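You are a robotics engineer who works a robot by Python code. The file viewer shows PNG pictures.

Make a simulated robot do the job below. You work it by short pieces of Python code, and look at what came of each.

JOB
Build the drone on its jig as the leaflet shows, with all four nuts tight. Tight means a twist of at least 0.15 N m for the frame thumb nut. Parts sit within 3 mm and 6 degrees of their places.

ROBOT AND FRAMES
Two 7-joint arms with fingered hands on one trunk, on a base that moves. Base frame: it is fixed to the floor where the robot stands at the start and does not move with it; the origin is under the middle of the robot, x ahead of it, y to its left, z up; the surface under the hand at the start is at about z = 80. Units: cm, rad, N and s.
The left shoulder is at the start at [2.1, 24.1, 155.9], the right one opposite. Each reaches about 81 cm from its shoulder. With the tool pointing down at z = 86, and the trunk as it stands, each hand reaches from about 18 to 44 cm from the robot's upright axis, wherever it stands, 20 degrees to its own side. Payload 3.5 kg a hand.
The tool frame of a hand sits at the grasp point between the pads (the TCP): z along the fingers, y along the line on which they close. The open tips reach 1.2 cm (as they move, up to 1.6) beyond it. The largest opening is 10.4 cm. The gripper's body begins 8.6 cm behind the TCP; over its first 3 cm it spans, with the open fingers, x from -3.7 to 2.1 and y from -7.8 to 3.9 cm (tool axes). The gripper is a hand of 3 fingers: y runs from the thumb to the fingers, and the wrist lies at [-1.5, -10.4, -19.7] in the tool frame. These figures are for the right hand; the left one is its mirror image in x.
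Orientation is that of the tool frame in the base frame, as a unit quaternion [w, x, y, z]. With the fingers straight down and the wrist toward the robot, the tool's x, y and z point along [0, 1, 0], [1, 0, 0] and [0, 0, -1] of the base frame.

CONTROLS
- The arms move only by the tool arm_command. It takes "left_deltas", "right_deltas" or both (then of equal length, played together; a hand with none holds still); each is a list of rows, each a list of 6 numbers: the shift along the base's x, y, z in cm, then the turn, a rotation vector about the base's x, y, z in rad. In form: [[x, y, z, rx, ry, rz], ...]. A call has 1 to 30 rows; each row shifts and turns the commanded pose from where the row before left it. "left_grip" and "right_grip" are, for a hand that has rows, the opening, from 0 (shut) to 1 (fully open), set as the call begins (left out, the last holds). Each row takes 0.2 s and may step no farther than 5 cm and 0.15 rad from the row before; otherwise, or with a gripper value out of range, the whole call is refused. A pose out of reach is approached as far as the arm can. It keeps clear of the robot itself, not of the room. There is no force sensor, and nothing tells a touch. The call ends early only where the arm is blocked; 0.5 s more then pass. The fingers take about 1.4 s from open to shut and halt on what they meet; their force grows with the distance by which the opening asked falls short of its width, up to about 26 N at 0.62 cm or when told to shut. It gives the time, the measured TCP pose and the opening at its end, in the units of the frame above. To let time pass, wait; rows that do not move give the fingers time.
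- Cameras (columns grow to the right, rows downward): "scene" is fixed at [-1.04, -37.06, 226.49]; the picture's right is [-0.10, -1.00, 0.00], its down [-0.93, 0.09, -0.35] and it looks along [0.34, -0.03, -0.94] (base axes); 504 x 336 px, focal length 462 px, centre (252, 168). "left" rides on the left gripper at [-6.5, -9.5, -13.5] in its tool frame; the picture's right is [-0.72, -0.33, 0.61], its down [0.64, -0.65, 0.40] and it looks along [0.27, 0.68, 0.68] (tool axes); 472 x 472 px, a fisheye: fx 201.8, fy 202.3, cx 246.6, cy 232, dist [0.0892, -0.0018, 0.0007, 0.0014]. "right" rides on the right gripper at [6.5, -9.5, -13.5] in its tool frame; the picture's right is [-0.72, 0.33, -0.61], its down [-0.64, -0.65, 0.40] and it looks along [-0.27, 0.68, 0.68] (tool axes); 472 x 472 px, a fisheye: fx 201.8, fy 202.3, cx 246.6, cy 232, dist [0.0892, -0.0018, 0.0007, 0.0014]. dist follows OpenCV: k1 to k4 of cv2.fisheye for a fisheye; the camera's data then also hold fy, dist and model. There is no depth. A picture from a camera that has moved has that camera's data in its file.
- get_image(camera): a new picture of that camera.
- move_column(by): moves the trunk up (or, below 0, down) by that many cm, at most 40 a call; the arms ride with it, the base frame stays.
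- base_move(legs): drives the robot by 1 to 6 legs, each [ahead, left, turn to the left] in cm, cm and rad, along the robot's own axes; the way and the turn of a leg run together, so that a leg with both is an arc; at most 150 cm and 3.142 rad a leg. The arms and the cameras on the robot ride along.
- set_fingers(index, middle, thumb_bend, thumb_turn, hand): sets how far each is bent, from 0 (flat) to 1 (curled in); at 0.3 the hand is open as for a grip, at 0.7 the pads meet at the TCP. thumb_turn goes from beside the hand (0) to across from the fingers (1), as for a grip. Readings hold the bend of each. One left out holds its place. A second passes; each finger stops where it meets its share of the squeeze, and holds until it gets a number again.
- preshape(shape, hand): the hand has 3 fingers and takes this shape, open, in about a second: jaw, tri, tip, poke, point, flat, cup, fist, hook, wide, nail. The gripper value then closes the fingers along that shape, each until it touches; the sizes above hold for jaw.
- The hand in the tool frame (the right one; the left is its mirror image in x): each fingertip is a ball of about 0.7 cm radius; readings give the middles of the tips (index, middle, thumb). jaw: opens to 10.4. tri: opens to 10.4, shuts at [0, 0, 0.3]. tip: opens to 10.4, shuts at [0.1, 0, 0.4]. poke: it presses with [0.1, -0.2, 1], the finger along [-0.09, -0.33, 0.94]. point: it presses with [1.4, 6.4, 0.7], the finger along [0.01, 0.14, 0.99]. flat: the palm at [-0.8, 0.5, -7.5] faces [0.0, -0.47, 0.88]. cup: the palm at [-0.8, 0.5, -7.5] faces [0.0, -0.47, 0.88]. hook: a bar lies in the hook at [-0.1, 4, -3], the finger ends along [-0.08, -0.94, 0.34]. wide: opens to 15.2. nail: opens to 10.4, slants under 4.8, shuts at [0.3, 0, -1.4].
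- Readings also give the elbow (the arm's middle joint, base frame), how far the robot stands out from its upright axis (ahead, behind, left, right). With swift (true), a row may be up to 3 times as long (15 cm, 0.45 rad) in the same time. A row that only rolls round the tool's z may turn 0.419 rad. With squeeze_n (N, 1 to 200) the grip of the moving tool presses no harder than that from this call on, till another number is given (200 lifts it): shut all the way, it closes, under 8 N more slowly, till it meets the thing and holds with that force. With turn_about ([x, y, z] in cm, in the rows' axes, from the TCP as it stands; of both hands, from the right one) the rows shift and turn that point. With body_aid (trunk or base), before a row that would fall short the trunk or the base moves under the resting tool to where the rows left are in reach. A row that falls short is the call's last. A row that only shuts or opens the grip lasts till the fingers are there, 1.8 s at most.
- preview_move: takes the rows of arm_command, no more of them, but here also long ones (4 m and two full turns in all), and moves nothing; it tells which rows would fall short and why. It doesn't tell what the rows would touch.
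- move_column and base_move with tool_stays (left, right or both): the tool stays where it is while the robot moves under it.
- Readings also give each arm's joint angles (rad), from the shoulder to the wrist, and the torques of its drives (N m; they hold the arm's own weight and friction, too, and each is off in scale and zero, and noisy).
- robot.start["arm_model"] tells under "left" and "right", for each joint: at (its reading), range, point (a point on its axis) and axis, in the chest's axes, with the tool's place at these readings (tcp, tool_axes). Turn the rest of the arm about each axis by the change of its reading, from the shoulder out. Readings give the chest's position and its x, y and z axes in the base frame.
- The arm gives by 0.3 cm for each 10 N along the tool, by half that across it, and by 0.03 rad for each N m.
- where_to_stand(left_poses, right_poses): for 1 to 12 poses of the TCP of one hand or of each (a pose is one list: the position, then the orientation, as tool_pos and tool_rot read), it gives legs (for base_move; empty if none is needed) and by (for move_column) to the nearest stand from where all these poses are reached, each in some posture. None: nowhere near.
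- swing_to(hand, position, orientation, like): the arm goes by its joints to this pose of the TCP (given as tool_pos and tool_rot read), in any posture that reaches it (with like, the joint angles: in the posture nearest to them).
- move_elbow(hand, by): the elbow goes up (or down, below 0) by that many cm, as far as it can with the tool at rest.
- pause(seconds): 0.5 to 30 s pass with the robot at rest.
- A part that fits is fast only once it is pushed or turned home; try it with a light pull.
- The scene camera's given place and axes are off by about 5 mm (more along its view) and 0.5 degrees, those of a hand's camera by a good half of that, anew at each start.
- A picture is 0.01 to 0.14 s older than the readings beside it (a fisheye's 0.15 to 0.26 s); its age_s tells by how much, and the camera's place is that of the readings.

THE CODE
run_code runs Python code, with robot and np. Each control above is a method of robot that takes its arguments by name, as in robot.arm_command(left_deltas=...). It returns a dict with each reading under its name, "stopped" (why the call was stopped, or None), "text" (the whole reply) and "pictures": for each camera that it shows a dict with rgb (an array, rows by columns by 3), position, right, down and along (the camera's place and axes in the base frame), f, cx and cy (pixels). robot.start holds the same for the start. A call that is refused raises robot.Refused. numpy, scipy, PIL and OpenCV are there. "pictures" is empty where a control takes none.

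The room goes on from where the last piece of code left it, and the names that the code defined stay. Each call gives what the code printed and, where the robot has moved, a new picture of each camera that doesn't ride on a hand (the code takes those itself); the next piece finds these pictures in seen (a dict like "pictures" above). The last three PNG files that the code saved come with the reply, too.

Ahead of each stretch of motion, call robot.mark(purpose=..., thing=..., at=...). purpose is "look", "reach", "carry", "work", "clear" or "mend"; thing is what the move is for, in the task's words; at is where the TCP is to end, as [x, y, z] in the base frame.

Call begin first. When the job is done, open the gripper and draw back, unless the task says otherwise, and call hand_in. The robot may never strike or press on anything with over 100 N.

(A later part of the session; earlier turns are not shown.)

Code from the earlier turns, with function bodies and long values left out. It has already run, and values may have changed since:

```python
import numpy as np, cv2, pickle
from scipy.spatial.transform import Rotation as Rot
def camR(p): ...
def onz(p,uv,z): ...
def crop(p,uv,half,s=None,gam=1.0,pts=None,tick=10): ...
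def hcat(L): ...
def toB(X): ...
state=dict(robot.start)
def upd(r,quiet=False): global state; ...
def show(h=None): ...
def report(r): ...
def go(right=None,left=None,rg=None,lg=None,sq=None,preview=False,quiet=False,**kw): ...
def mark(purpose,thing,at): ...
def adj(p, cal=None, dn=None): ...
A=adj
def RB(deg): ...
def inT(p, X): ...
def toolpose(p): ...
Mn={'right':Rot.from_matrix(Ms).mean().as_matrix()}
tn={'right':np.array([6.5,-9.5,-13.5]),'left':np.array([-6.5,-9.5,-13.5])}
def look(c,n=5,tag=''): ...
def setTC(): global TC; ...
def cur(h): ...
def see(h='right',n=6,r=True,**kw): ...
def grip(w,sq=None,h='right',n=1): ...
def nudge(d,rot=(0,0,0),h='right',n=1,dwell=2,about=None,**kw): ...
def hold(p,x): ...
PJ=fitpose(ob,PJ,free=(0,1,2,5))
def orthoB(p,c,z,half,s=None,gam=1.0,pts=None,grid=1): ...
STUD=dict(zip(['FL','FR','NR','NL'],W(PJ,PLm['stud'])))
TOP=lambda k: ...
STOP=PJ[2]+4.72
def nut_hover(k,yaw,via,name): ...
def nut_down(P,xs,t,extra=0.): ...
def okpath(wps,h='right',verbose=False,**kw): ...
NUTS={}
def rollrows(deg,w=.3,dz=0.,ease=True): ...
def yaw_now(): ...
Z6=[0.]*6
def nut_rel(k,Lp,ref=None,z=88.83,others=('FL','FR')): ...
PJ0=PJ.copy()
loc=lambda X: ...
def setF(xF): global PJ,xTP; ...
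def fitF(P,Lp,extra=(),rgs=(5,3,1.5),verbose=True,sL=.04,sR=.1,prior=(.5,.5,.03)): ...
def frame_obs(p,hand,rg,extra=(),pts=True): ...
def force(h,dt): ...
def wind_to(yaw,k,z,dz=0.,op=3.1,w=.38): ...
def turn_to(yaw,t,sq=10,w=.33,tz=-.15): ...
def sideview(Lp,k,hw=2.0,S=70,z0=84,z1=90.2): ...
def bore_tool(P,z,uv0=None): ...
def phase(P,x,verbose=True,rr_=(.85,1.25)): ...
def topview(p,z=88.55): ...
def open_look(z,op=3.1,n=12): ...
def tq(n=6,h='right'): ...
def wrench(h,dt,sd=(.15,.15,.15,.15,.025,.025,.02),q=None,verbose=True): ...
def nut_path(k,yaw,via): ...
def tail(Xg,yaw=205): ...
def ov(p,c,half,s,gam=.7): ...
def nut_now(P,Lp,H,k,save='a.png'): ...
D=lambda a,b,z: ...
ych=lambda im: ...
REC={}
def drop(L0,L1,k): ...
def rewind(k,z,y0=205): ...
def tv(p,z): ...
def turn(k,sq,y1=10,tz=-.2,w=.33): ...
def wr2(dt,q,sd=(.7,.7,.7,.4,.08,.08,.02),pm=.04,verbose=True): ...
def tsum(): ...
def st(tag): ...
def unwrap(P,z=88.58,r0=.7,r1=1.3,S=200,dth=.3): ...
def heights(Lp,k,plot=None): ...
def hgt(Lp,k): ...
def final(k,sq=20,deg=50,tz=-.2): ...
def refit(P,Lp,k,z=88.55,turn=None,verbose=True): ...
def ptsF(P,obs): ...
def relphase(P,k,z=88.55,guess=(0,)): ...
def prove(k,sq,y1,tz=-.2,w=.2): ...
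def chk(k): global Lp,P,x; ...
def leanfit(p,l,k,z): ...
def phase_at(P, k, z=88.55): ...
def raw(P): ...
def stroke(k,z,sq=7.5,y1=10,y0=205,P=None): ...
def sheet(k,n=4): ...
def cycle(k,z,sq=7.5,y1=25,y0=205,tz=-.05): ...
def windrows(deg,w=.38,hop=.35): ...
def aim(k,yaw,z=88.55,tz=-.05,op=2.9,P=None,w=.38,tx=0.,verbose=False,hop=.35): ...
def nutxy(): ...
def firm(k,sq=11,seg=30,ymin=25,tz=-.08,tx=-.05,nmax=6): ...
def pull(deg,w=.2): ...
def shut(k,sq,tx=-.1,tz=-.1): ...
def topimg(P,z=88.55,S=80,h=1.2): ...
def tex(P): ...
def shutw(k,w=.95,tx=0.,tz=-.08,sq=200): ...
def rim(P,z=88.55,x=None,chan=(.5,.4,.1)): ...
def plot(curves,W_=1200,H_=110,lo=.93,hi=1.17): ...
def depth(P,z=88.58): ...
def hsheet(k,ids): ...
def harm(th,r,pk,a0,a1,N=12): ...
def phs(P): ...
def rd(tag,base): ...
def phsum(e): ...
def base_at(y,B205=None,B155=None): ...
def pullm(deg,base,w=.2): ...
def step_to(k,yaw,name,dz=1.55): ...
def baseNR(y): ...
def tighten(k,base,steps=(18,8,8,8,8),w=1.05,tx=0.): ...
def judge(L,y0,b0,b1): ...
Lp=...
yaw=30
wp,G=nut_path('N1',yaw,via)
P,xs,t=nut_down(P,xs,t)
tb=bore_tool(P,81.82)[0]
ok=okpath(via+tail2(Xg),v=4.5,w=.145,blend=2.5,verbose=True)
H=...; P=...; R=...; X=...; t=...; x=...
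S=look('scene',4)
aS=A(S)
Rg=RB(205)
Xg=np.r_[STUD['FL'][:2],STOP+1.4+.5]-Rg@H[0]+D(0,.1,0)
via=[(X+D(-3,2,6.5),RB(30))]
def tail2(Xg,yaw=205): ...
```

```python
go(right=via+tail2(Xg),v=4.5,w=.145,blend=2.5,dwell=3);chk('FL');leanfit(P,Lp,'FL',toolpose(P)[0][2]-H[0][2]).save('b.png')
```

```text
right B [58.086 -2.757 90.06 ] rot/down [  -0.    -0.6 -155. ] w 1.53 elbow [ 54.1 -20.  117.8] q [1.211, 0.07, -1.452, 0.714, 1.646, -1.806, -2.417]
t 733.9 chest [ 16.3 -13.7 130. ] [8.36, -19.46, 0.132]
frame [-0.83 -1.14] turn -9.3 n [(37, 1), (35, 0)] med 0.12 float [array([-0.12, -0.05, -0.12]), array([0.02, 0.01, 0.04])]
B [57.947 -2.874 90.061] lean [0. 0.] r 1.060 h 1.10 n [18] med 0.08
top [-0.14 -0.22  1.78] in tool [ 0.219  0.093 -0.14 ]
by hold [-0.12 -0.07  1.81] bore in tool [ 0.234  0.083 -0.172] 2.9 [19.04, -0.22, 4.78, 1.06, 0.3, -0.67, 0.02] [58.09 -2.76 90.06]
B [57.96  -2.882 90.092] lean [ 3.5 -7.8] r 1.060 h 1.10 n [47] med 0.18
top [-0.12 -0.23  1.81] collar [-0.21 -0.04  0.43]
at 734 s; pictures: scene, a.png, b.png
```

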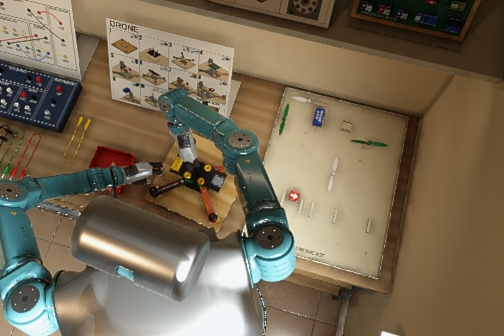

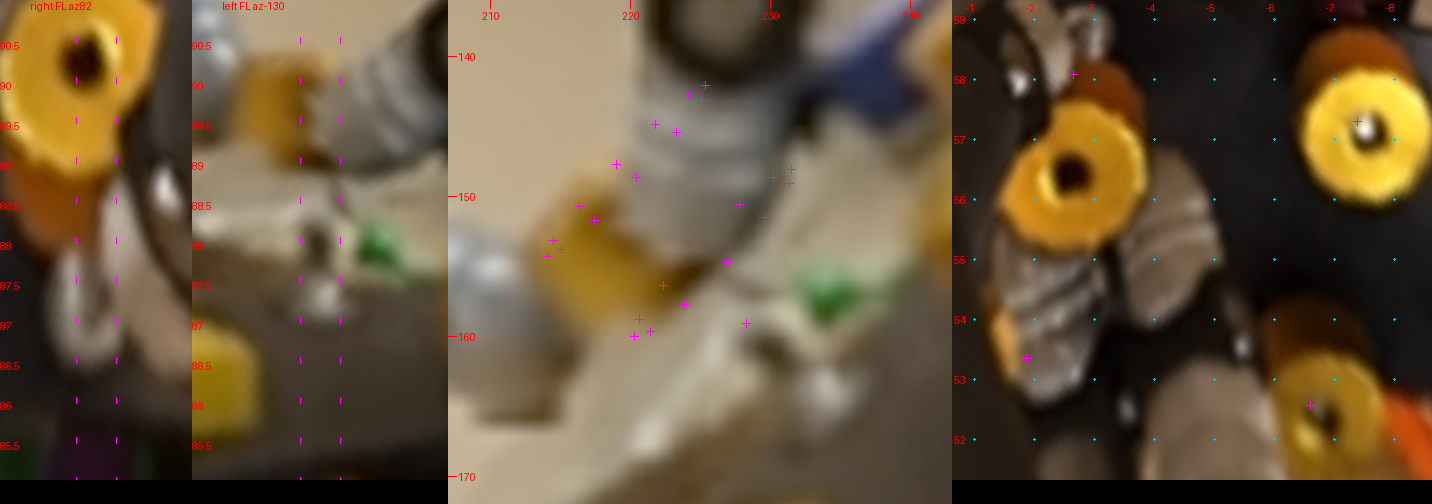

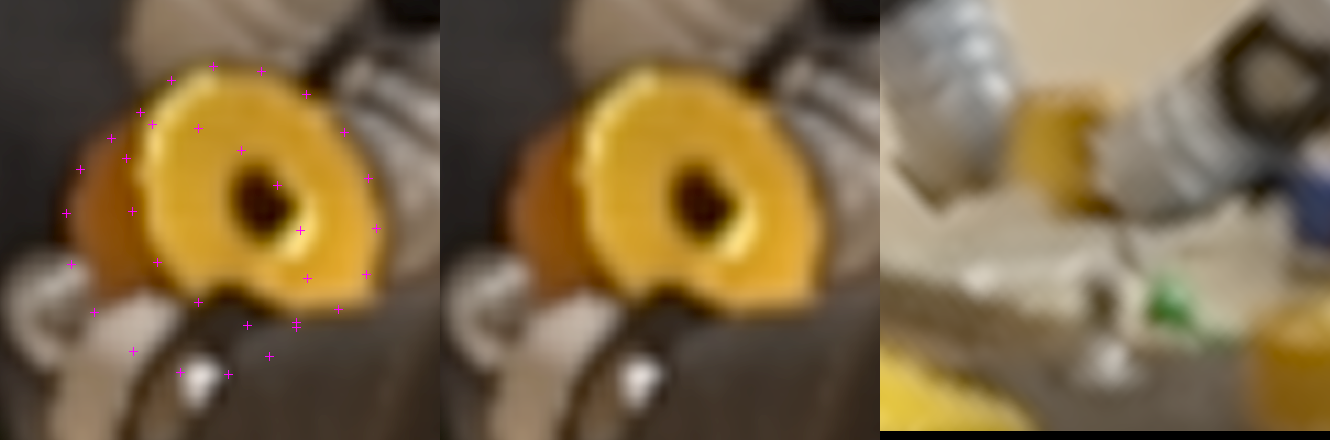

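```python
tA=np.array(state['right_joint torques'])
r=upd(robot.arm_command(right_deltas=[[*D(.12,.0,-.3),0,0,0],[0,0,-.3,0,0,0],[0,0,-.25,0,0,0],Z6,Z6]));report(r);wr2(np.array(state['right_joint torques'])-tA,state['right_joint angles']);chk('FL');leanfit(P,Lp,'FL',89.35).save('b.png')
```

```text
F [-0.1  0.2 -0.7] M [-0.001  0.001 -0.044] sdMz 0.032 res [ 0.07 -0.13 -0.1  -0.28  0.01 -0.   -0.  ]
frame [-0.78 -1.12] turn -9.3 n [(30, 1), (36, 1)] med 0.11 float [array([-0.02, -0.01, -0.16]), array([0.  , 0.  , 0.01])]
B [58.261 -2.658 89.385] lean [0. 0.] r 1.060 h 1.10 n [21] med 0.18
top [ 0.12 -0.02  1.1 ] in tool [ 0.271 -0.043 -0.313]
by hold [-0.01  0.12  0.96] bore in tool [ 0.207  0.06  -0.171] 2.92 [18.81, -0.4, 4.64, 0.75, 0.33, -0.56, 0.04] [58.19 -2.52 89.28]
B [58.228 -2.647 89.35 ] lean [ 3.9 -5.2] r 1.060 h 1.10 n [42] med 0.21
top [ 0.09 -0.01  1.07] collar [-0.01  0.11 -0.32]
at 735 s; pictures: scene, a.png, b.png
```

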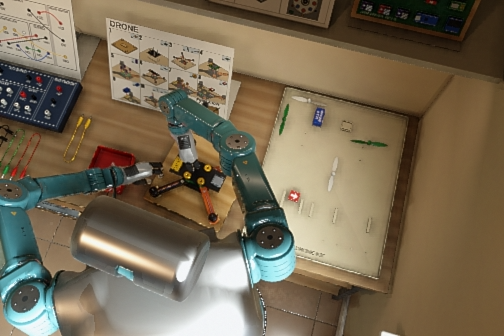

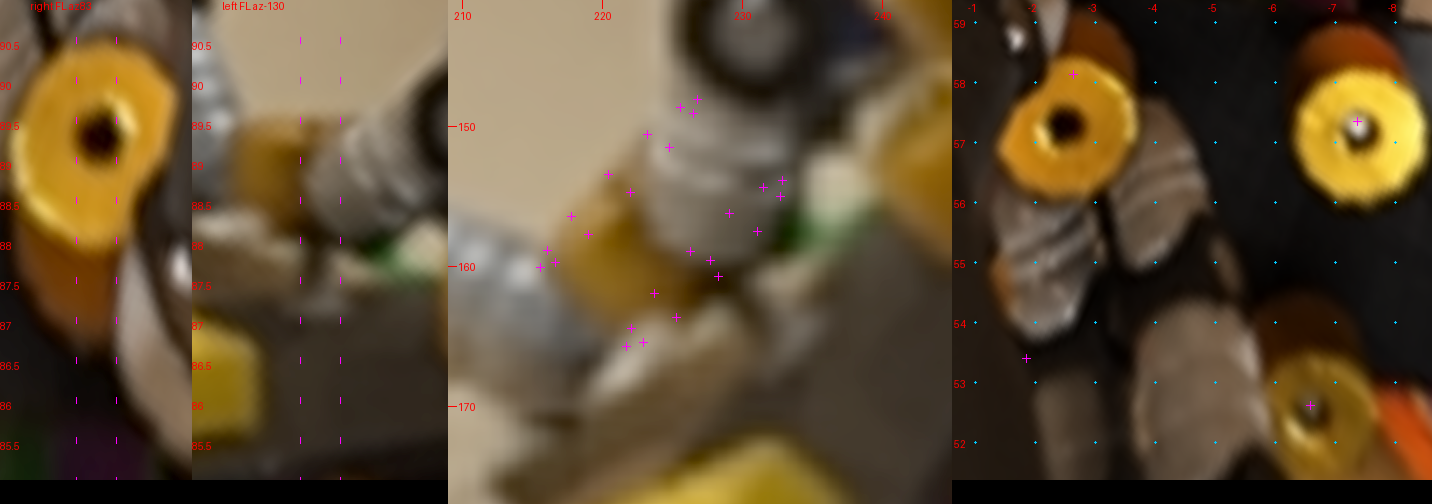

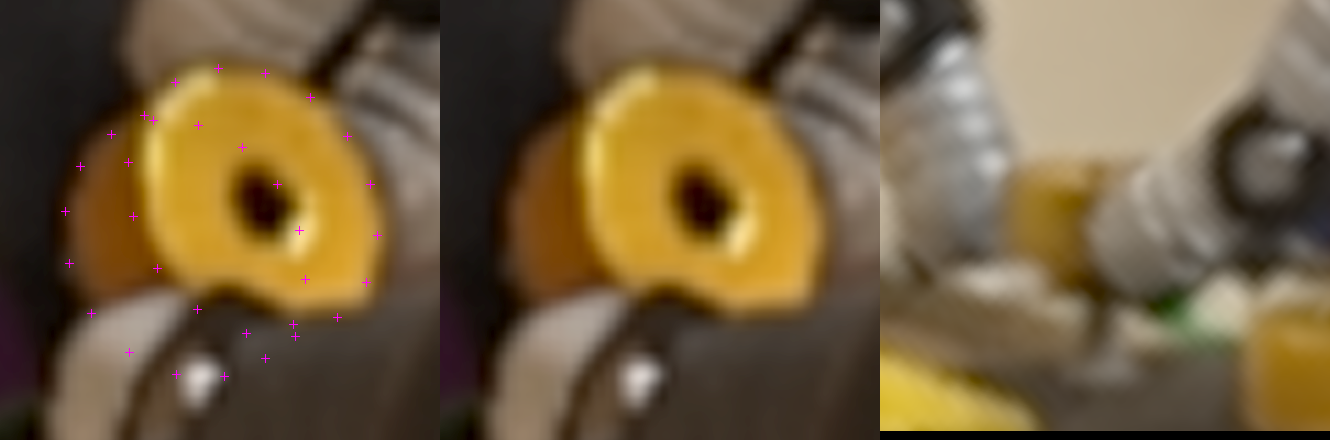

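```python
r=upd(robot.arm_command(right_deltas=[[*D(-.03,0,-.3),0,0,0],[0,0,-.35,0,0,0],Z6]));report(r);wr2(np.array(state['right_joint torques'])-tA,state['right_joint angles']);chk('FL')
X,R=toolpose(P);off=R@np.r_[(nutxy()+[.2,.02])/2,0];print(toB(off),nutxy());mark('work','fourth frame thumb nut',X)
rows=rollrows(25-yaw_now(),.3,dz=-.04)+[Z6];ta=[float(v) for v in off*[1,1,0]]
if x[2]<89.0 and 'every row' in robot.preview_move(right_deltas=rows,turn_about=ta)['text']:
    r=upd(robot.arm_command(right_deltas=rows,turn_about=ta));report(r)
    NUTS['FL']=np.r_[STUD['FL'][:2],88.8]
    P=see(r=False);Lp=see('left',r=False);print(bore_tool(P,88.8)[0],tsum(),nutxy(),state['right_joint torques']);show('right')
    hcat([crop(A(P),(236,268),32,gam=.7,s=7),sideview(Lp,'FL',hw=2.5,S=75)]).save('b.png')
```

```text
F [ 1.7  1.6 -4.2] M [ 0.001  0.002 -0.004] sdMz 0.032 res [ 0.11  0.02 -0.3  -0.15  0.01  0.   -0.  ]
frame [-0.71 -1.31] turn -9.2 n [(33, 1), (28, 1)] med 0.12 float [array([ 0.1 ,  0.11, -0.1 ]), array([-0.02, -0.02,  0.01])]
B [58.201 -2.59  88.739] lean [0. 0.] r 1.060 h 1.10 n [23] med 0.28
top [-0.01  0.23  0.46] in tool [ 0.253  0.066 -0.259]
by hold [-0.03  0.41  0.37] bore in tool [ 0.212  0.125 -0.171] 3.06 [18.39, 0.02, 4.18, 0.6, -0.04, 0.14, -0.07] [58.04 -2.46 88.63]
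[ 0.094 -0.223  0.001] [ 0.284 -0.001]
[ 0.348 -0.101 -0.186] 3.0 [ 0.252 -0.085] [11.08, 2.49, 6.62, 2.53, -0.89, 0.08, 0.06]
right B [58.315 -2.851 88.63 ] rot/down [ 0.2  0.  25. ] w 1.31 elbow [ 48.6 -36.7 106.5] q [0.588, 0.466, -1.068, 1.887, 0.096, -1.449, 1.159]
t 739.0 chest [ 16.5 -13.8 130.2] [8.36, -19.46, 0.132]
at 739 s; pictures: scene, a.png, b.png
```

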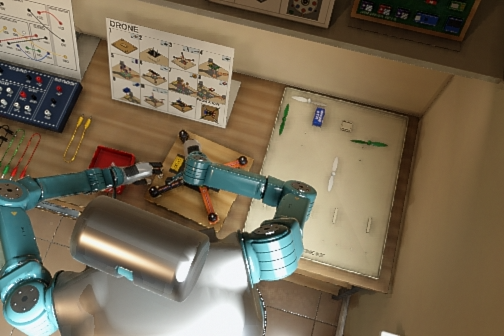

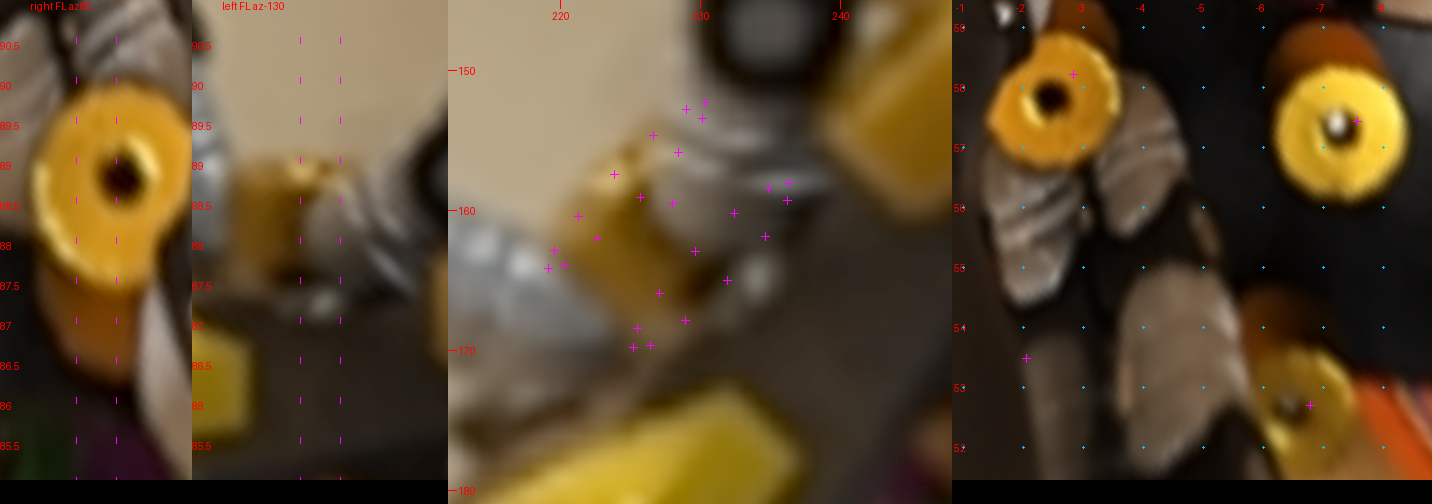

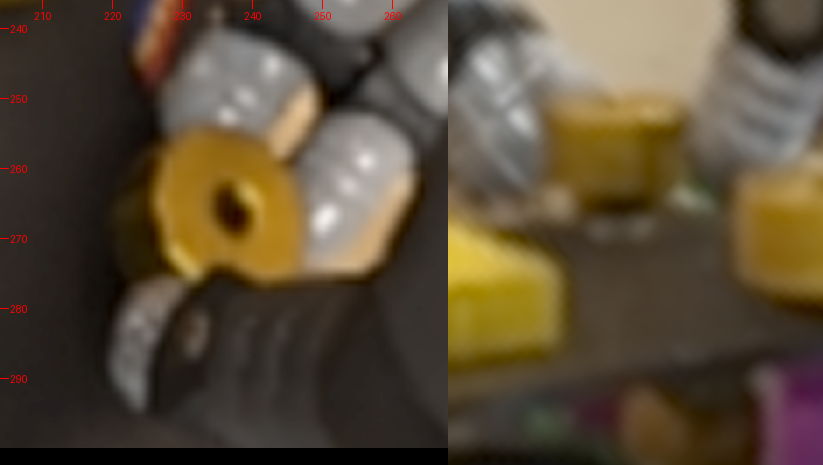

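```python
def fxy(F_):
    y=np.radians(yaw_now());return F_[:2]@[-np.sin(y),np.cos(y)],F_[:2]@[np.cos(y),np.sin(y)]
CAL=[]
def opencal(op=2.8):
    tl=np.array(state['right_joint torques']);ql=list(state['right_joint angles']);c=nutxy();th=state['right_fingertips'][2][0];s=tsum()
    upd(robot.arm_command(right_deltas=[Z6],right_grip=op/10.4));tf=np.array(state['right_joint torques']);F_,M_=wr2(tl-tf,ql,verbose=False);fx,fy=fxy(F_)
    CAL.append((tl,tf,ql,fx,fy,F_[2],M_[2]));print('  sum',s,'nut',c.round(2),'thumb',th,'Fx %.1f Fy %.1f Fz %.1f Mz %.3f'%(fx,fy,F_[2],M_[2]),'t7',tl[6],tf[6]);return M_[2],th,s
def run(k,z,w=1.3,tz=0.):
    e=REC[k][-1]
    if np.linalg.norm(e['t'][:2]-[0,.03])>.42 or e['n']<20:print('off centre');return False
    X,R=cur('right');d=R@(e['t']-[0,.03,tz]);d[:2]*=np.linalg.norm(d[:2])>.12;d[2]*=abs(d[2])>.12
    if np.linalg.norm(d)>0:nudge(d*.85,dwell=0)
    r=upd(robot.arm_command(right_deltas=[Z6]+rollrows(25-yaw_now(),.36),right_grip=w/10.4,squeeze_n=200));report(r)
    m,th,s=opencal();return aim(k,205,z-.04,hop=.5) is not None
opencal();aim('FL',205,88.8,P=P,hop=.5,tz=0.)
for z in(88.8,88.76):
    if not run('FL',z):break
hsheet('FL',range(len(REC['FL'])))
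```

```text
sum 3.0 nut [ 0.25 -0.08] thumb 0.05 Fx -1.4 Fy 1.1 Fz -0.4 Mz -0.087 t7 0.06 0.03
Traceback (most recent call last):
  File "code338", line 15, in <module>
    opencal();aim('FL',205,88.8,P=P,hop=.5,tz=0.)
              ~~~^^^^^^^^^^^^^^^^^^^^^^^^^^^^^^^^
  File "code300", line 8, in aim
    t=bore_tool(raw(P),z)[0];d=toolpose(P)[1]@(t-[tx,.03,tz])
      ~~~~~~~~~^^^^^^^^^^
  File "code234", line 2, in bore_tool
    a=A(P);X,R=toolpose(P);c=np.r_[X[:2],z];S=20;h=2.6
TypeError: list indices must be integers or slices, not str
at 740 s; pictures: scene
```

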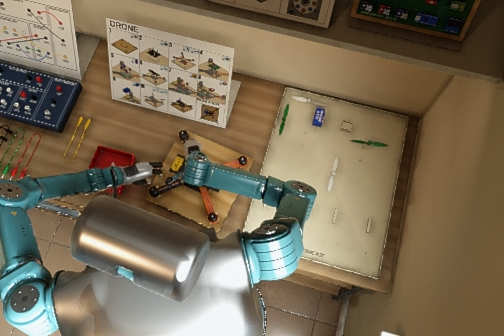

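```python
TWL=CAL
import dis,gc,os
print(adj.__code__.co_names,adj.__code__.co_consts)
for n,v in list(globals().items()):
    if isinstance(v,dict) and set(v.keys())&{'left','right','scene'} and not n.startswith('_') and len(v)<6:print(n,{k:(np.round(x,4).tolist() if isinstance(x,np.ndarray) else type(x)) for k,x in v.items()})
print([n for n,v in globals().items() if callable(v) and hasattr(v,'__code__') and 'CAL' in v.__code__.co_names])
print(os.listdir('.'))
dis.dis(adj)
```

```text
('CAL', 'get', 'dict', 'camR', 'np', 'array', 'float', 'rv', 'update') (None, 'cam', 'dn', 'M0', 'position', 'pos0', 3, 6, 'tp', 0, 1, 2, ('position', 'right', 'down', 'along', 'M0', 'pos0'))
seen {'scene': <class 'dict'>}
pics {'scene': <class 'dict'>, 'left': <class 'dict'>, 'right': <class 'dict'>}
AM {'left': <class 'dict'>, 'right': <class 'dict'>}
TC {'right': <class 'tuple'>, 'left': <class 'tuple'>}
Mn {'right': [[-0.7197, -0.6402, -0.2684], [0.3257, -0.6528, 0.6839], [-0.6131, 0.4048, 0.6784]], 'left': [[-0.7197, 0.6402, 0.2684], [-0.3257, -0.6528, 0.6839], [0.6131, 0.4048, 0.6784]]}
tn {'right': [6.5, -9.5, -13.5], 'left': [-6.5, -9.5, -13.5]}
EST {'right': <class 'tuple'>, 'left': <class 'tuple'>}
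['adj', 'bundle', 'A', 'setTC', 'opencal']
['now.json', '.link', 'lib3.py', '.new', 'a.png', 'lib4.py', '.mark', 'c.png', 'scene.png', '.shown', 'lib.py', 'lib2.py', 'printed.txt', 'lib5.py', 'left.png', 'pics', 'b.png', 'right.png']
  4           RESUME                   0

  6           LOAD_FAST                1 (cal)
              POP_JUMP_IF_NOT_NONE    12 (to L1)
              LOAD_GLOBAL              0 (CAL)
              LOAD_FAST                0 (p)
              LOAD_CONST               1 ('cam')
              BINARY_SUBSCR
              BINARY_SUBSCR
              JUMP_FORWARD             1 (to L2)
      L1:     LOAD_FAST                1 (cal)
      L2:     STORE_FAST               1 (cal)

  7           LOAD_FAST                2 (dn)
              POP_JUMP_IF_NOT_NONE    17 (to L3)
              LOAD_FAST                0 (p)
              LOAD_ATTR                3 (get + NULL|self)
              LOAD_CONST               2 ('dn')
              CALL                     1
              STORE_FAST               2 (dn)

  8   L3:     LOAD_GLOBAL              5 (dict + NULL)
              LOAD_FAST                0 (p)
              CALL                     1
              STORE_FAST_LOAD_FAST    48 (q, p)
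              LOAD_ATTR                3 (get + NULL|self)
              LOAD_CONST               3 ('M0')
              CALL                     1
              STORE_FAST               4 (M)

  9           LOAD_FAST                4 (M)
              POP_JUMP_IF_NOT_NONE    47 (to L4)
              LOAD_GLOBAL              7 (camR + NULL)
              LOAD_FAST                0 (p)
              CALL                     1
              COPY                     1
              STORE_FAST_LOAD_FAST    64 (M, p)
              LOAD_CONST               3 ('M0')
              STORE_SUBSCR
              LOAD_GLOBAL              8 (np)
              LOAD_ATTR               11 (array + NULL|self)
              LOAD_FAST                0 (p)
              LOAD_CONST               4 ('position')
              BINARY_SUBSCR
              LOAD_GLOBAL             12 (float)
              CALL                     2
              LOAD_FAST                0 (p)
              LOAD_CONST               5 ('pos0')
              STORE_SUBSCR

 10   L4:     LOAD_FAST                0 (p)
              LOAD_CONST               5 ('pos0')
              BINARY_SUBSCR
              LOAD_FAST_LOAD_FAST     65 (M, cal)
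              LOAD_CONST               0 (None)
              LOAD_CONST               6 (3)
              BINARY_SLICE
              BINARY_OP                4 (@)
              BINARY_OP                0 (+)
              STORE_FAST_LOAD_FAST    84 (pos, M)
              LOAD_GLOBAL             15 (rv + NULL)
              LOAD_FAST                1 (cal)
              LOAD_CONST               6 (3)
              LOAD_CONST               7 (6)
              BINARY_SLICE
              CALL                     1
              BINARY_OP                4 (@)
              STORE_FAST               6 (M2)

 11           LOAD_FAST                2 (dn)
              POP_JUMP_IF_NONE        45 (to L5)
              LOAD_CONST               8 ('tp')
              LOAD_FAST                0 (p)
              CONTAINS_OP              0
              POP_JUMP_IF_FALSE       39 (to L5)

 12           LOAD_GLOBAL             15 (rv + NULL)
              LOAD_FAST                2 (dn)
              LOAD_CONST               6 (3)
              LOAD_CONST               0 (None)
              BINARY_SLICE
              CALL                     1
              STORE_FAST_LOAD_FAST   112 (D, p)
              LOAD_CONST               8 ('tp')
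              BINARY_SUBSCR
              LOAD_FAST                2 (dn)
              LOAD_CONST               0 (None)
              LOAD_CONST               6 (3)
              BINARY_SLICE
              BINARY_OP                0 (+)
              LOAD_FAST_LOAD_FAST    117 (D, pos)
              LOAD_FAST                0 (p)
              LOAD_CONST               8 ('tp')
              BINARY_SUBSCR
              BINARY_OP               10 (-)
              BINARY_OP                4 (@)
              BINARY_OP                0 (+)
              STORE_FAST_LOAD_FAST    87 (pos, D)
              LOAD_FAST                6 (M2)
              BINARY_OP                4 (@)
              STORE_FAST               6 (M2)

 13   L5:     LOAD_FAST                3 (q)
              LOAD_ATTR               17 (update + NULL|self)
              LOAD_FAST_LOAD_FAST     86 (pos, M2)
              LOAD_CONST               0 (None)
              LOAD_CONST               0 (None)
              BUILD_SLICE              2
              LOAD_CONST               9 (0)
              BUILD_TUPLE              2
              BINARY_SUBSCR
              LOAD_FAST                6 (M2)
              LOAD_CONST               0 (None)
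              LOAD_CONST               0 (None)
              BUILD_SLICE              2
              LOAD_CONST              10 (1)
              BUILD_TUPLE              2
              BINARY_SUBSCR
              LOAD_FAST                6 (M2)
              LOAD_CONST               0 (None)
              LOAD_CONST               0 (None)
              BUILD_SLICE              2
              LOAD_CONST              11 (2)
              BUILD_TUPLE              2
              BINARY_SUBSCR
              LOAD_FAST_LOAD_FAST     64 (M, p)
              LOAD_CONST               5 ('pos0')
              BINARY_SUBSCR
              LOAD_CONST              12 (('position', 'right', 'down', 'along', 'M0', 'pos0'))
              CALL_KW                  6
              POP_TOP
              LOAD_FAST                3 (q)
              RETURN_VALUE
at 740 s; pictures: none, as the robot has not moved
```

```python
import subprocess
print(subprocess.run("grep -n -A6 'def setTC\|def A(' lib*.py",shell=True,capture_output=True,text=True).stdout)
CAL={h:np.r_[Mn[h].T@(TC[h][0]-np.array(tn[h])),Rot.from_matrix(Mn[h].T@TC[h][1]).as_rotvec()] for h in('left','right')}
CAL['scene']=np.r_[aS['M0'].T@(aS['position']-aS['pos0']),Rot.from_matrix(aS['M0'].T@camR(aS)).as_rotvec()]
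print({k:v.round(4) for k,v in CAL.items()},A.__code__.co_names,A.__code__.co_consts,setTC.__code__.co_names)
print(bore_tool(P,88.8)[0],'expected [0.348 -0.101 -0.186]',aS['f'],A(S)['f'],abs(A(S)['position']-aS['position']).max())
dis.dis(A)
```

```text
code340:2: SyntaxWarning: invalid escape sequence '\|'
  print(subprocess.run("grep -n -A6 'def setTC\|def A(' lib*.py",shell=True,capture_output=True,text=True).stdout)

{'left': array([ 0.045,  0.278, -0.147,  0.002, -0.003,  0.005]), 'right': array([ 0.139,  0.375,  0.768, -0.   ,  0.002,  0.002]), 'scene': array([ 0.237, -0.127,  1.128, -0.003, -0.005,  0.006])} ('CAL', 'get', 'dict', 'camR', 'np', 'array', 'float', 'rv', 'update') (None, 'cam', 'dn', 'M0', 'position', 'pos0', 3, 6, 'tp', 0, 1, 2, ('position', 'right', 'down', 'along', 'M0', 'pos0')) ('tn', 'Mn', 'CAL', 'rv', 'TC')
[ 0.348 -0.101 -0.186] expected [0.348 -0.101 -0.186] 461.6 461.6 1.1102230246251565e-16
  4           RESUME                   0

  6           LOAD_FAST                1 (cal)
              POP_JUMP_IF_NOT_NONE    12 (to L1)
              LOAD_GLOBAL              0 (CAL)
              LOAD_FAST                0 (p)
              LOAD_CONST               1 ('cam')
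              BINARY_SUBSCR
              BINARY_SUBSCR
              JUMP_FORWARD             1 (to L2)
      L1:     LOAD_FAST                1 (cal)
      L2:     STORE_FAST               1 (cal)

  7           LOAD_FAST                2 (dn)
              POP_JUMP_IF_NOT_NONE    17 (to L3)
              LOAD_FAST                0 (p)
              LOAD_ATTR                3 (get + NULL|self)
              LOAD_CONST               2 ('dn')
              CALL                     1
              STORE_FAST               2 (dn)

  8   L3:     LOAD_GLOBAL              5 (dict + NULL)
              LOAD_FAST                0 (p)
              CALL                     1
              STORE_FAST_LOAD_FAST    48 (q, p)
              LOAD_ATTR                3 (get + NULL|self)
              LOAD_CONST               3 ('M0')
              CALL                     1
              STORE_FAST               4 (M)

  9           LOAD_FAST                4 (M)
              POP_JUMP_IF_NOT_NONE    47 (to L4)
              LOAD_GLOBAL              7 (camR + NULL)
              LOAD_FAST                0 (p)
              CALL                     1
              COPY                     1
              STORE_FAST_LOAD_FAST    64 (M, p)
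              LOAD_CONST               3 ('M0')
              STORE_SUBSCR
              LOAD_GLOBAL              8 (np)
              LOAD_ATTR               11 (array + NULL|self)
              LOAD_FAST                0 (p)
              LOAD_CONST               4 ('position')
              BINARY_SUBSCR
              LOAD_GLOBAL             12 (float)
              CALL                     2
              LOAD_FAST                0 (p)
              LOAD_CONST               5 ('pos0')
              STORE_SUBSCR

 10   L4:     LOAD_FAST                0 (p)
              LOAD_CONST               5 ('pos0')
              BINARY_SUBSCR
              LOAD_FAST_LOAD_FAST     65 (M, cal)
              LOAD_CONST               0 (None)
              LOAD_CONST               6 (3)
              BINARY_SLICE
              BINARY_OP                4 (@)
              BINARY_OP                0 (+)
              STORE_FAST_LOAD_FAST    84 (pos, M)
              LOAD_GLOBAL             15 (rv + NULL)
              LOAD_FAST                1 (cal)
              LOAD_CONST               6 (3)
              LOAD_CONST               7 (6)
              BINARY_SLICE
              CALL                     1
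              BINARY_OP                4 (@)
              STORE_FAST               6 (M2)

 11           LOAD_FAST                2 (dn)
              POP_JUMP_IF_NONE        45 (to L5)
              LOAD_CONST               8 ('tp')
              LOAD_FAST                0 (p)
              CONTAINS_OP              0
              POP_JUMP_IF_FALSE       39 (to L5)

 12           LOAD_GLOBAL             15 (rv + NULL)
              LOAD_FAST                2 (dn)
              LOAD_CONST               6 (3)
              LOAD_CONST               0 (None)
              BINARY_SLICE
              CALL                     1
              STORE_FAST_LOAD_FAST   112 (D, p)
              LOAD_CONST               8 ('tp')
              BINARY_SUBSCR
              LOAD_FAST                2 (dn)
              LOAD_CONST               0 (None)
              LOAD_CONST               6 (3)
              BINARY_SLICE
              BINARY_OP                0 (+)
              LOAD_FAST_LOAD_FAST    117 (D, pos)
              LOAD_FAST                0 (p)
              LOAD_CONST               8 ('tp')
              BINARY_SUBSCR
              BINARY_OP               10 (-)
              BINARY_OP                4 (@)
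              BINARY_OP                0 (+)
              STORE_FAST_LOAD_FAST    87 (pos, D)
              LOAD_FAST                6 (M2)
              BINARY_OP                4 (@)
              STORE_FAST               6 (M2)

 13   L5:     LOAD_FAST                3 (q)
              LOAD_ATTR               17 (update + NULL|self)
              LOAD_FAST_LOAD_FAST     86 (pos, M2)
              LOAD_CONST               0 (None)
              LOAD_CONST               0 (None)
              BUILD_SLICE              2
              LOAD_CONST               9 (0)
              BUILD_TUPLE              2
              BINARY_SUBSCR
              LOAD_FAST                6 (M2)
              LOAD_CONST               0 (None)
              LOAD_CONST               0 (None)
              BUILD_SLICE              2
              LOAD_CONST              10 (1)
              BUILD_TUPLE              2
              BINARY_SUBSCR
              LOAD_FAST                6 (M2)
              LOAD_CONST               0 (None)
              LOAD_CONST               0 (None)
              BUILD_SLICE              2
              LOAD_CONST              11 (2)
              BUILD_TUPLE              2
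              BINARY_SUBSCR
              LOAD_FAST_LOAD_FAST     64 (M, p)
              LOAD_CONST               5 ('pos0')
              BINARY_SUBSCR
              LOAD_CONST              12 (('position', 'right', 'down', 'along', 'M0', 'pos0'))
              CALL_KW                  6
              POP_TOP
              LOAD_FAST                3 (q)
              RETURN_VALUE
at 740 s; pictures: none, as the robot has not moved
```

```python
def opencal(op=2.8):
    tl=np.array(state['right_joint torques']);ql=list(state['right_joint angles']);c=nutxy();th=state['right_fingertips'][2][0];s=tsum()
    upd(robot.arm_command(right_deltas=[Z6],right_grip=op/10.4));tf=np.array(state['right_joint torques']);F_,M_=wr2(tl-tf,ql,verbose=False);fx,fy=fxy(F_)
    TWL.append((tl,tf,ql,fx,fy,F_[2],M_[2]));print('  sum',s,'nut',c.round(2),'thumb',th,'Fx %.1f Fy %.1f Fz %.1f Mz %.3f'%(fx,fy,F_[2],M_[2]),'t7',tl[6],tf[6]);return M_[2],th,s
aim('FL',205,88.8,P=P,hop=.5,tz=0.)
for z in(88.8,88.76):
    if not run('FL',z):break
hsheet('FL',range(len(REC['FL'])))
```

```text
1 t [ 0.03 -0.13 -0.1 ] 45 rel phase 9.3 0.0021 jig [-0.73 -0.92] -9.4 tcp [57.96 -2.55 88.77]
  sum 2.8 nut [-0.1   0.08] thumb -0.07 Fx -1.0 Fy 4.4 Fz 1.9 Mz -0.085 t7 0.1 0.0
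2 t [-0.    0.11 -0.03] 37 rel phase 16.6 0.0037 jig [-0.86 -1.07] -9.4 tcp [58.32 -2.65 88.79]
  sum 2.91 nut [-0.   -0.02] thumb 0.06 Fx -3.8 Fy 1.2 Fz 2.0 Mz -0.033 t7 -0.06 0.02
3 t [0.12 0.1  0.04] 41 rel phase 21.5 0.0028 jig [-0.67 -1.34] -9.6 tcp [58.21 -2.58 88.81]
at 758 s; pictures: scene, a.png
```

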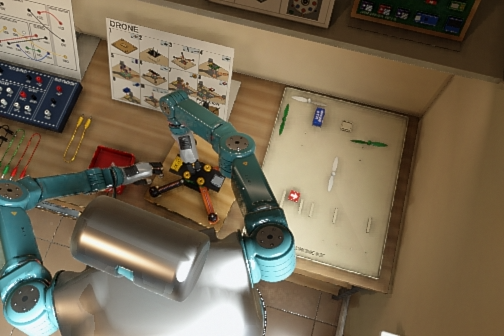

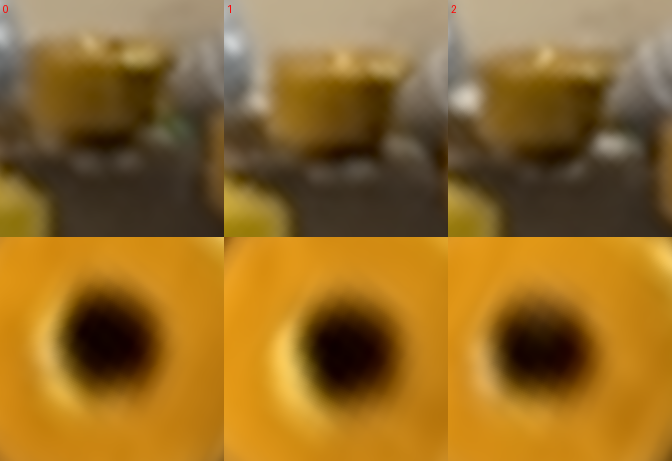

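```python
for z in(88.72,88.68,88.64,88.6):
    if not run('FL',z,tz=.03):break
hsheet('FL',range(len(REC['FL']))[-6:])
```

```text
sum 2.79 nut [-0.13  0.08] thumb -0.09 Fx -4.9 Fy 1.6 Fz 3.5 Mz -0.055 t7 -0.07 0.01
4 t [-0.06  0.08  0.18] 38 rel phase 17.5 0.0027 jig [-0.73 -1.15] -9.4 tcp [58.15 -2.74 88.89]
  sum 2.74 nut [0.06 0.03] thumb 0.12 Fx -6.2 Fy 2.6 Fz 1.3 Mz -0.102 t7 -0.1 0.0
5 t [-0.08 -0.01 -0.01] 39 rel phase 16.9 0.0032 jig [-0.71 -1.06] -9.4 tcp [58.23 -2.81 88.67]
  sum 2.76 nut [-0.16 -0.06] thumb 0.0 Fx -5.7 Fy 0.5 Fz 1.0 Mz -0.013 t7 -0.15 0.03
6 t [-0.05  0.12  0.12] 41 rel phase 18.2 0.0022 jig [-0.79 -1.24] -9.4 tcp [58.22 -2.79 88.76]
  sum 2.92 nut [-0.07  0.02] thumb -0.01 Fx -3.6 Fy 2.3 Fz -0.0 Mz -0.084 t7 -0.04 0.0
7 t [-0.01 -0.07  0.01] 43 rel phase 17.3 0.0027 jig [-0.68 -1.13] -9.4 tcp [58.21 -2.75 88.67]
at 789 s; pictures: scene, a.png
```

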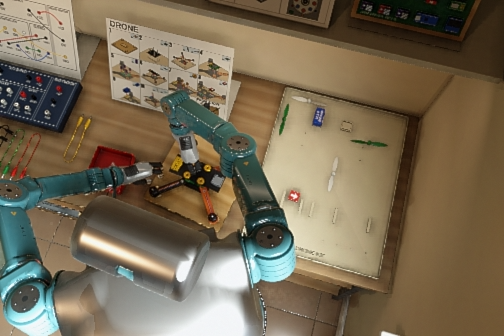

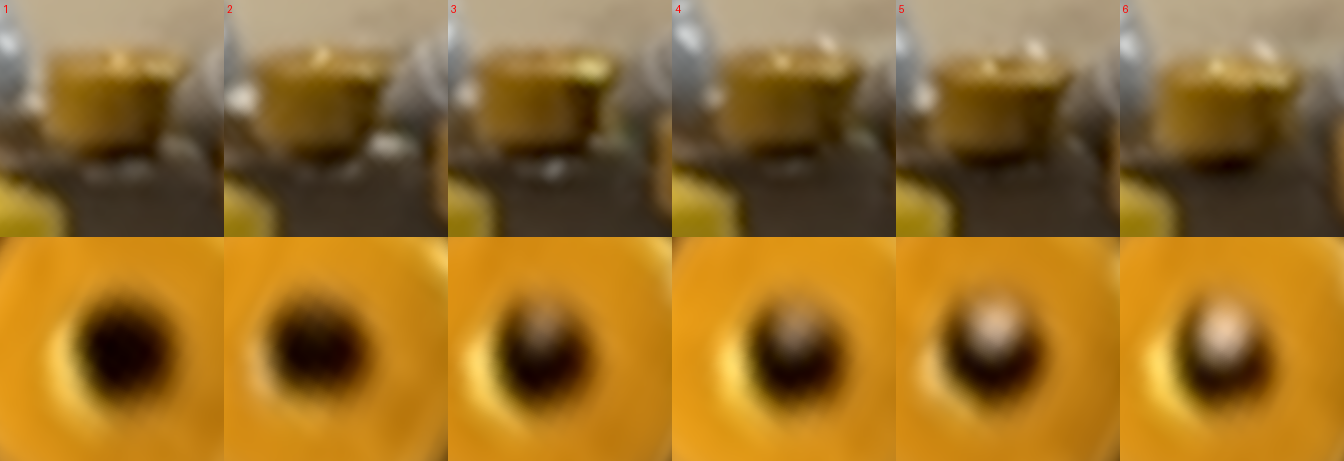

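```python
shutw('FL',1.1,tx=0.,tz=.08)
for d_ in(60,60,60):
    th,c=pull(d_,.36)
    if th<-.25 or abs(c[0])>.45:break
m,th,s=opencal();aim('FL',205,88.56,hop=.5);print(depth(REC['FL'][-1]['P']),phsum(REC['FL'][-1]))
hsheet('FL',range(len(REC['FL']))[-5:])
```

```text
shut 2.9 [-0.11  0.01] [[0.81, 1.29, 0.27], [-0.9, 1.38, 0.27], [0.05, -1.56, 0.24]] [0.66, 0.65, 0.63, 1.0] [18.32, -1.32, 4.49, 0.7, 0.55, -1.04, 0.02] [58.18 -2.77 88.47]
yaw 145 2.75 [-0.14  0.12] thumb -0.05 [16.78, 1.14, 7.98, 2.23, 0.83, 0.34, -0.03] [-0.05  0.02  0.  ]
yaw 85 2.76 [-0.16  0.13] thumb -0.05 [15.69, 3.62, 10.24, 2.17, -0.76, 1.69, 0.03] [-0.17  0.12  0.19]
yaw 25 2.7 [-0.04  0.08] thumb -0.28 [12.72, 2.85, 7.67, 2.8, -1.7, -0.36, 0.06] [-0.04  0.03  0.04]
  sum 2.7 nut [-0.04  0.08] thumb -0.28 Fx -5.1 Fy 1.3 Fz 3.7 Mz -0.274 t7 0.06 -0.02
8 t [-0.17  0.01  0.04] 42 rel phase 7.9 0.0020 jig [-0.72 -1.06] -10.0 tcp [58.18 -2.84 88.62]
(0.151, 148) [(29, 8), (1, 9), (26, 9), (0, 4)] sum 28.9 amp 7 old 7.9
at 798 s; pictures: scene, a.png
```

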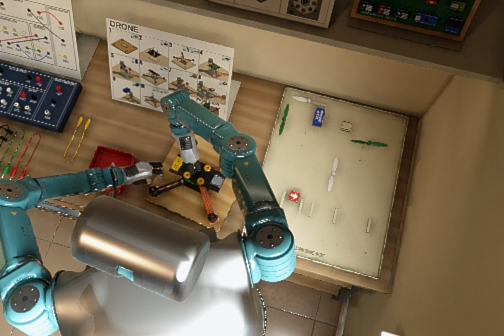

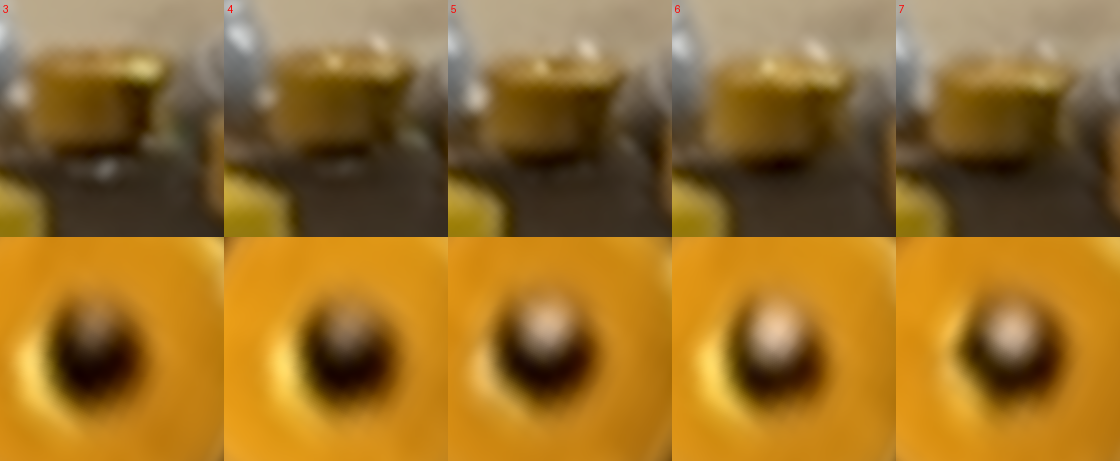

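```python
def snug(k,deg=60,w=1.05,tx=0.,ty=0.):
    e=REC[k][-1];X,R=cur('right');d=R@(e['t']-[tx,.03+ty,.1]);d[:2]*=np.linalg.norm(d[:2])>.1;d[2]*=abs(d[2])>.12
    if np.linalg.norm(d)>0:nudge(d*.85,dwell=0)
    r=upd(robot.arm_command(right_deltas=[Z6]+rollrows(-deg,.36,ease=False),right_grip=w/10.4,squeeze_n=200));report(r)
    tl=[np.array(state['right_joint torques'])];ql=list(state['right_joint angles']);print('  sum',tsum(),'nut',nutxy().round(2),'thumb',state['right_fingertips'][2][0],toB(state['right_tool_pos']).round(2))
    upd(robot.pause(seconds=.5));tl.append(np.array(state['right_joint torques']));th=state['right_fingertips'][2][0]
    upd(robot.arm_command(right_deltas=[Z6],right_grip=2.8/10.4));tf=[np.array(state['right_joint torques'])];upd(robot.pause(seconds=.5));tf.append(np.array(state['right_joint torques']));tf=np.mean(tf,0);out=[]
    for t_ in tl:
        F_,M_=wr2(t_-tf,ql,verbose=False);fx,fy=fxy(F_);out.append(-M_[2]);print('  Fx %.1f Fy %.1f Fz %.1f Mz %.3f'%(fx,fy,F_[2],M_[2]),'t7',t_[6],round(tf[6],3),'thumb',th)
    P=see(r=False,n=10);Lp=see('left',r=False);t,x,n=bore_tool(P,88.55);ph,amp=phase(P,x,False);refit(P,Lp,k,88.55,verbose=False);tn_=np.degrees(PJ[5]-PJ0[5])
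    REC[k].append(dict(P=P,Lp=Lp,t=t,rel=(ph-tn_)%30,n=n));print('  t',t.round(2),'rel %.1f %.4f'%((ph-tn_)%30,amp),'jig',toB(PJ[:3]-PJ0[:3])[:2].round(2),'%.1f'%tn_);return out
snug('FL')
```

```text
sum 2.55 nut [0.21 0.03] thumb -0.53 [58.11 -2.67 88.56]
  Fx 3.7 Fy 2.2 Fz 3.0 Mz -0.012 t7 0.22 0.03 thumb -0.41
  Fx 4.4 Fy 1.0 Fz 1.8 Mz -0.061 t7 0.26 0.03 thumb -0.41
  t [ 0.27 -0.1  -0.03] rel 22.7 0.0024 jig [-0.9 -1.2] -10.0
at 803 s; pictures: scene
```

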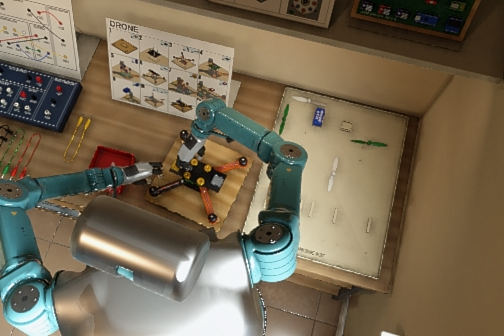

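```python
def snug(k,deg=55,w=1.05,tx=-.22,ty=0.,op=2.55,sp=.3):
    e=REC[k][-1];X,R=cur('right');d=R@(e['t']-[tx,.03+ty,.1]);d[:2]*=np.linalg.norm(d[:2])>.08;d[2]*=abs(d[2])>.12
    if np.linalg.norm(d)>0:nudge(d*.9,dwell=0)
    r=upd(robot.arm_command(right_deltas=[Z6]+rollrows(-deg,sp,ease=False),right_grip=w/10.4,squeeze_n=200));report(r)
    tl=[np.array(state['right_joint torques'])];ql=list(state['right_joint angles']);print('  sum',tsum(),'nut',nutxy().round(2),'thumb',state['right_fingertips'][2][0],toB(state['right_tool_pos']).round(2))
    for i in range(2):upd(robot.pause(seconds=.5));tl.append(np.array(state['right_joint torques']))
    th=state['right_fingertips'][2][0]
    upd(robot.arm_command(right_deltas=[Z6],right_grip=op/10.4));tf=[np.array(state['right_joint torques'])];upd(robot.pause(seconds=.5));tf.append(np.array(state['right_joint torques']));tf=np.mean(tf,0);out=[]
    for t_ in tl:
        F_,M_=wr2(t_-tf,ql,verbose=False);fx,fy=fxy(F_);out.append(round(-M_[2],3));print('  Fx %.1f Fy %.1f Fz %.1f Mz %.3f'%(fx,fy,F_[2],M_[2]),'t7',t_[6],round(tf[6],3),'thumb',th)
    P=see(r=False,n=10);Lp=see('left',r=False);t,x,n=bore_tool(P,88.55);ph,amp=phase(P,x,False);refit(P,Lp,k,88.55,verbose=False);tn_=np.degrees(PJ[5]-PJ0[5])
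    REC[k].append(dict(P=P,Lp=Lp,t=t,rel=(ph-tn_)%30,n=n));print('  t',t.round(2),'rel %.1f %.4f'%((ph-tn_)%30,amp),'jig',toB(PJ[:3]-PJ0[:3])[:2].round(2),'%.1f'%tn_,state['right_fingertips']);return out
snug('FL',48)
```

```text
sum 2.64 nut [-0.51  0.12] thumb -0.31 [57.6  -3.08 88.76]
  Fx -3.5 Fy -1.0 Fz 3.7 Mz -0.022 t7 -0.09 -0.005 thumb 0.43
  Fx -3.8 Fy -1.6 Fz 2.3 Mz -0.146 t7 -0.02 -0.005 thumb 0.43
  Fx -5.4 Fy -2.1 Fz 2.0 Mz -0.182 t7 -0.06 -0.005 thumb 0.43
  t [-0.13  0.3   0.13] rel 11.1 0.0021 jig [-0.95 -1.07] -10.1 [[0.88, 1.52, 0.32], [-0.96, 2.1, 0.52], [0.41, -1.68, 0.27]]
at 808 s; pictures: scene
```

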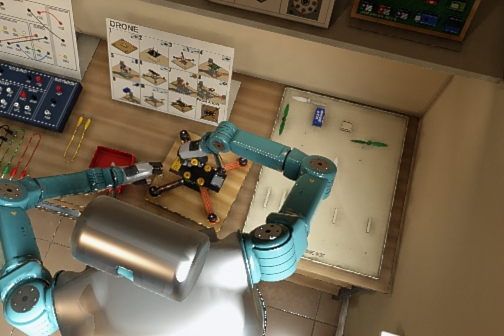

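```python
P=see(r=False);Lp=see('left',r=False);print(state['right_fingertips'],state['right_bend'],state['right_width'],state['right_joint torques'],toB(state['right_tool_pos']))
hcat([crop(A(P),(236,268),50,gam=.7,s=6.5,tick=100),crop(A(Lp),(235,150),45,gam=.7,s=7,tick=100)]).save('a.png')
```

```text
[[0.88, 1.52, 0.32], [-0.96, 2.1, 0.52], [0.41, -1.68, 0.27]] [0.65, 0.59, 0.6, 0.99] 2.55 [14.21, 3.1, 7.72, 1.79, -0.08, 0.57, -0.01] [57.955 -3.    88.77 ]
at 808 s; pictures: a.png
```

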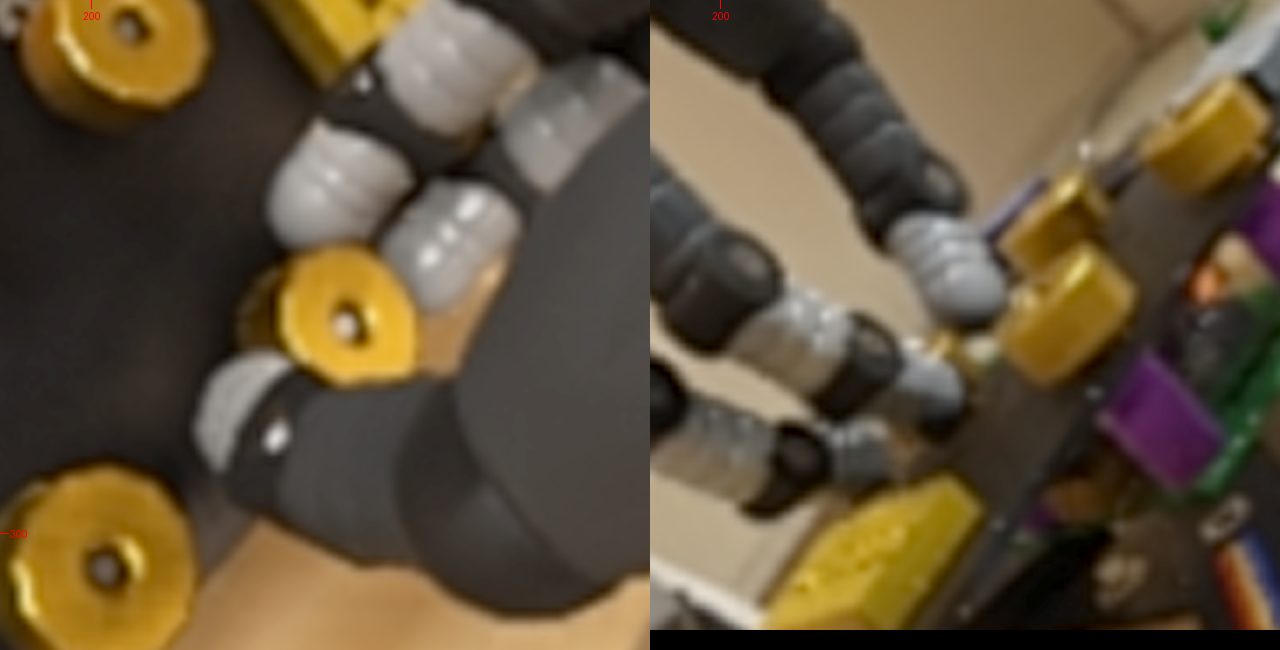

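```python
upd(robot.arm_command(right_deltas=[[0,0,.15,0,0,0],Z6],right_grip=3.0/10.4));print(state['right_fingertips'],state['right_bend'])
aim('FL',205,hop=.35);print(state['right_fingertips'],state['right_bend'],state['right_joint torques']);bF=np.array(state['right_joint torques'])
print(phsum(REC['FL'][7]));print(phsum(REC['FL'][-1]),depth(REC['FL'][-1]['P']))
hsheet('FL',[5,6,7,-1])
```

```text
[[0.84, 2.23, 0.41], [-0.91, 2.21, 0.35], [0.04, -2.16, 0.34]] [0.58, 0.59, 0.58, 1.0]
11 t [-0.12 -0.26  0.31] 42 rel phase 4.0 0.0028 jig [-0.82 -1.13] -10.0 tcp [58.04 -2.99 88.93]
[[0.84, 2.23, 0.41], [-0.91, 2.21, 0.35], [0.02, -2.29, 0.35]] [0.58, 0.59, 0.58, 1.0] [18.9, -0.39, 4.59, 1.31, 0.23, -0.55, 0.04]
[(29, 8), (1, 9), (26, 9), (0, 4)] sum 28.9 amp 7 old 7.9
[(27, 16), (26, 12), (25, 16), (26, 7)] sum 26.0 amp 13 old 4.0 (0.129, 160)
at 811 s; pictures: scene, a.png
```

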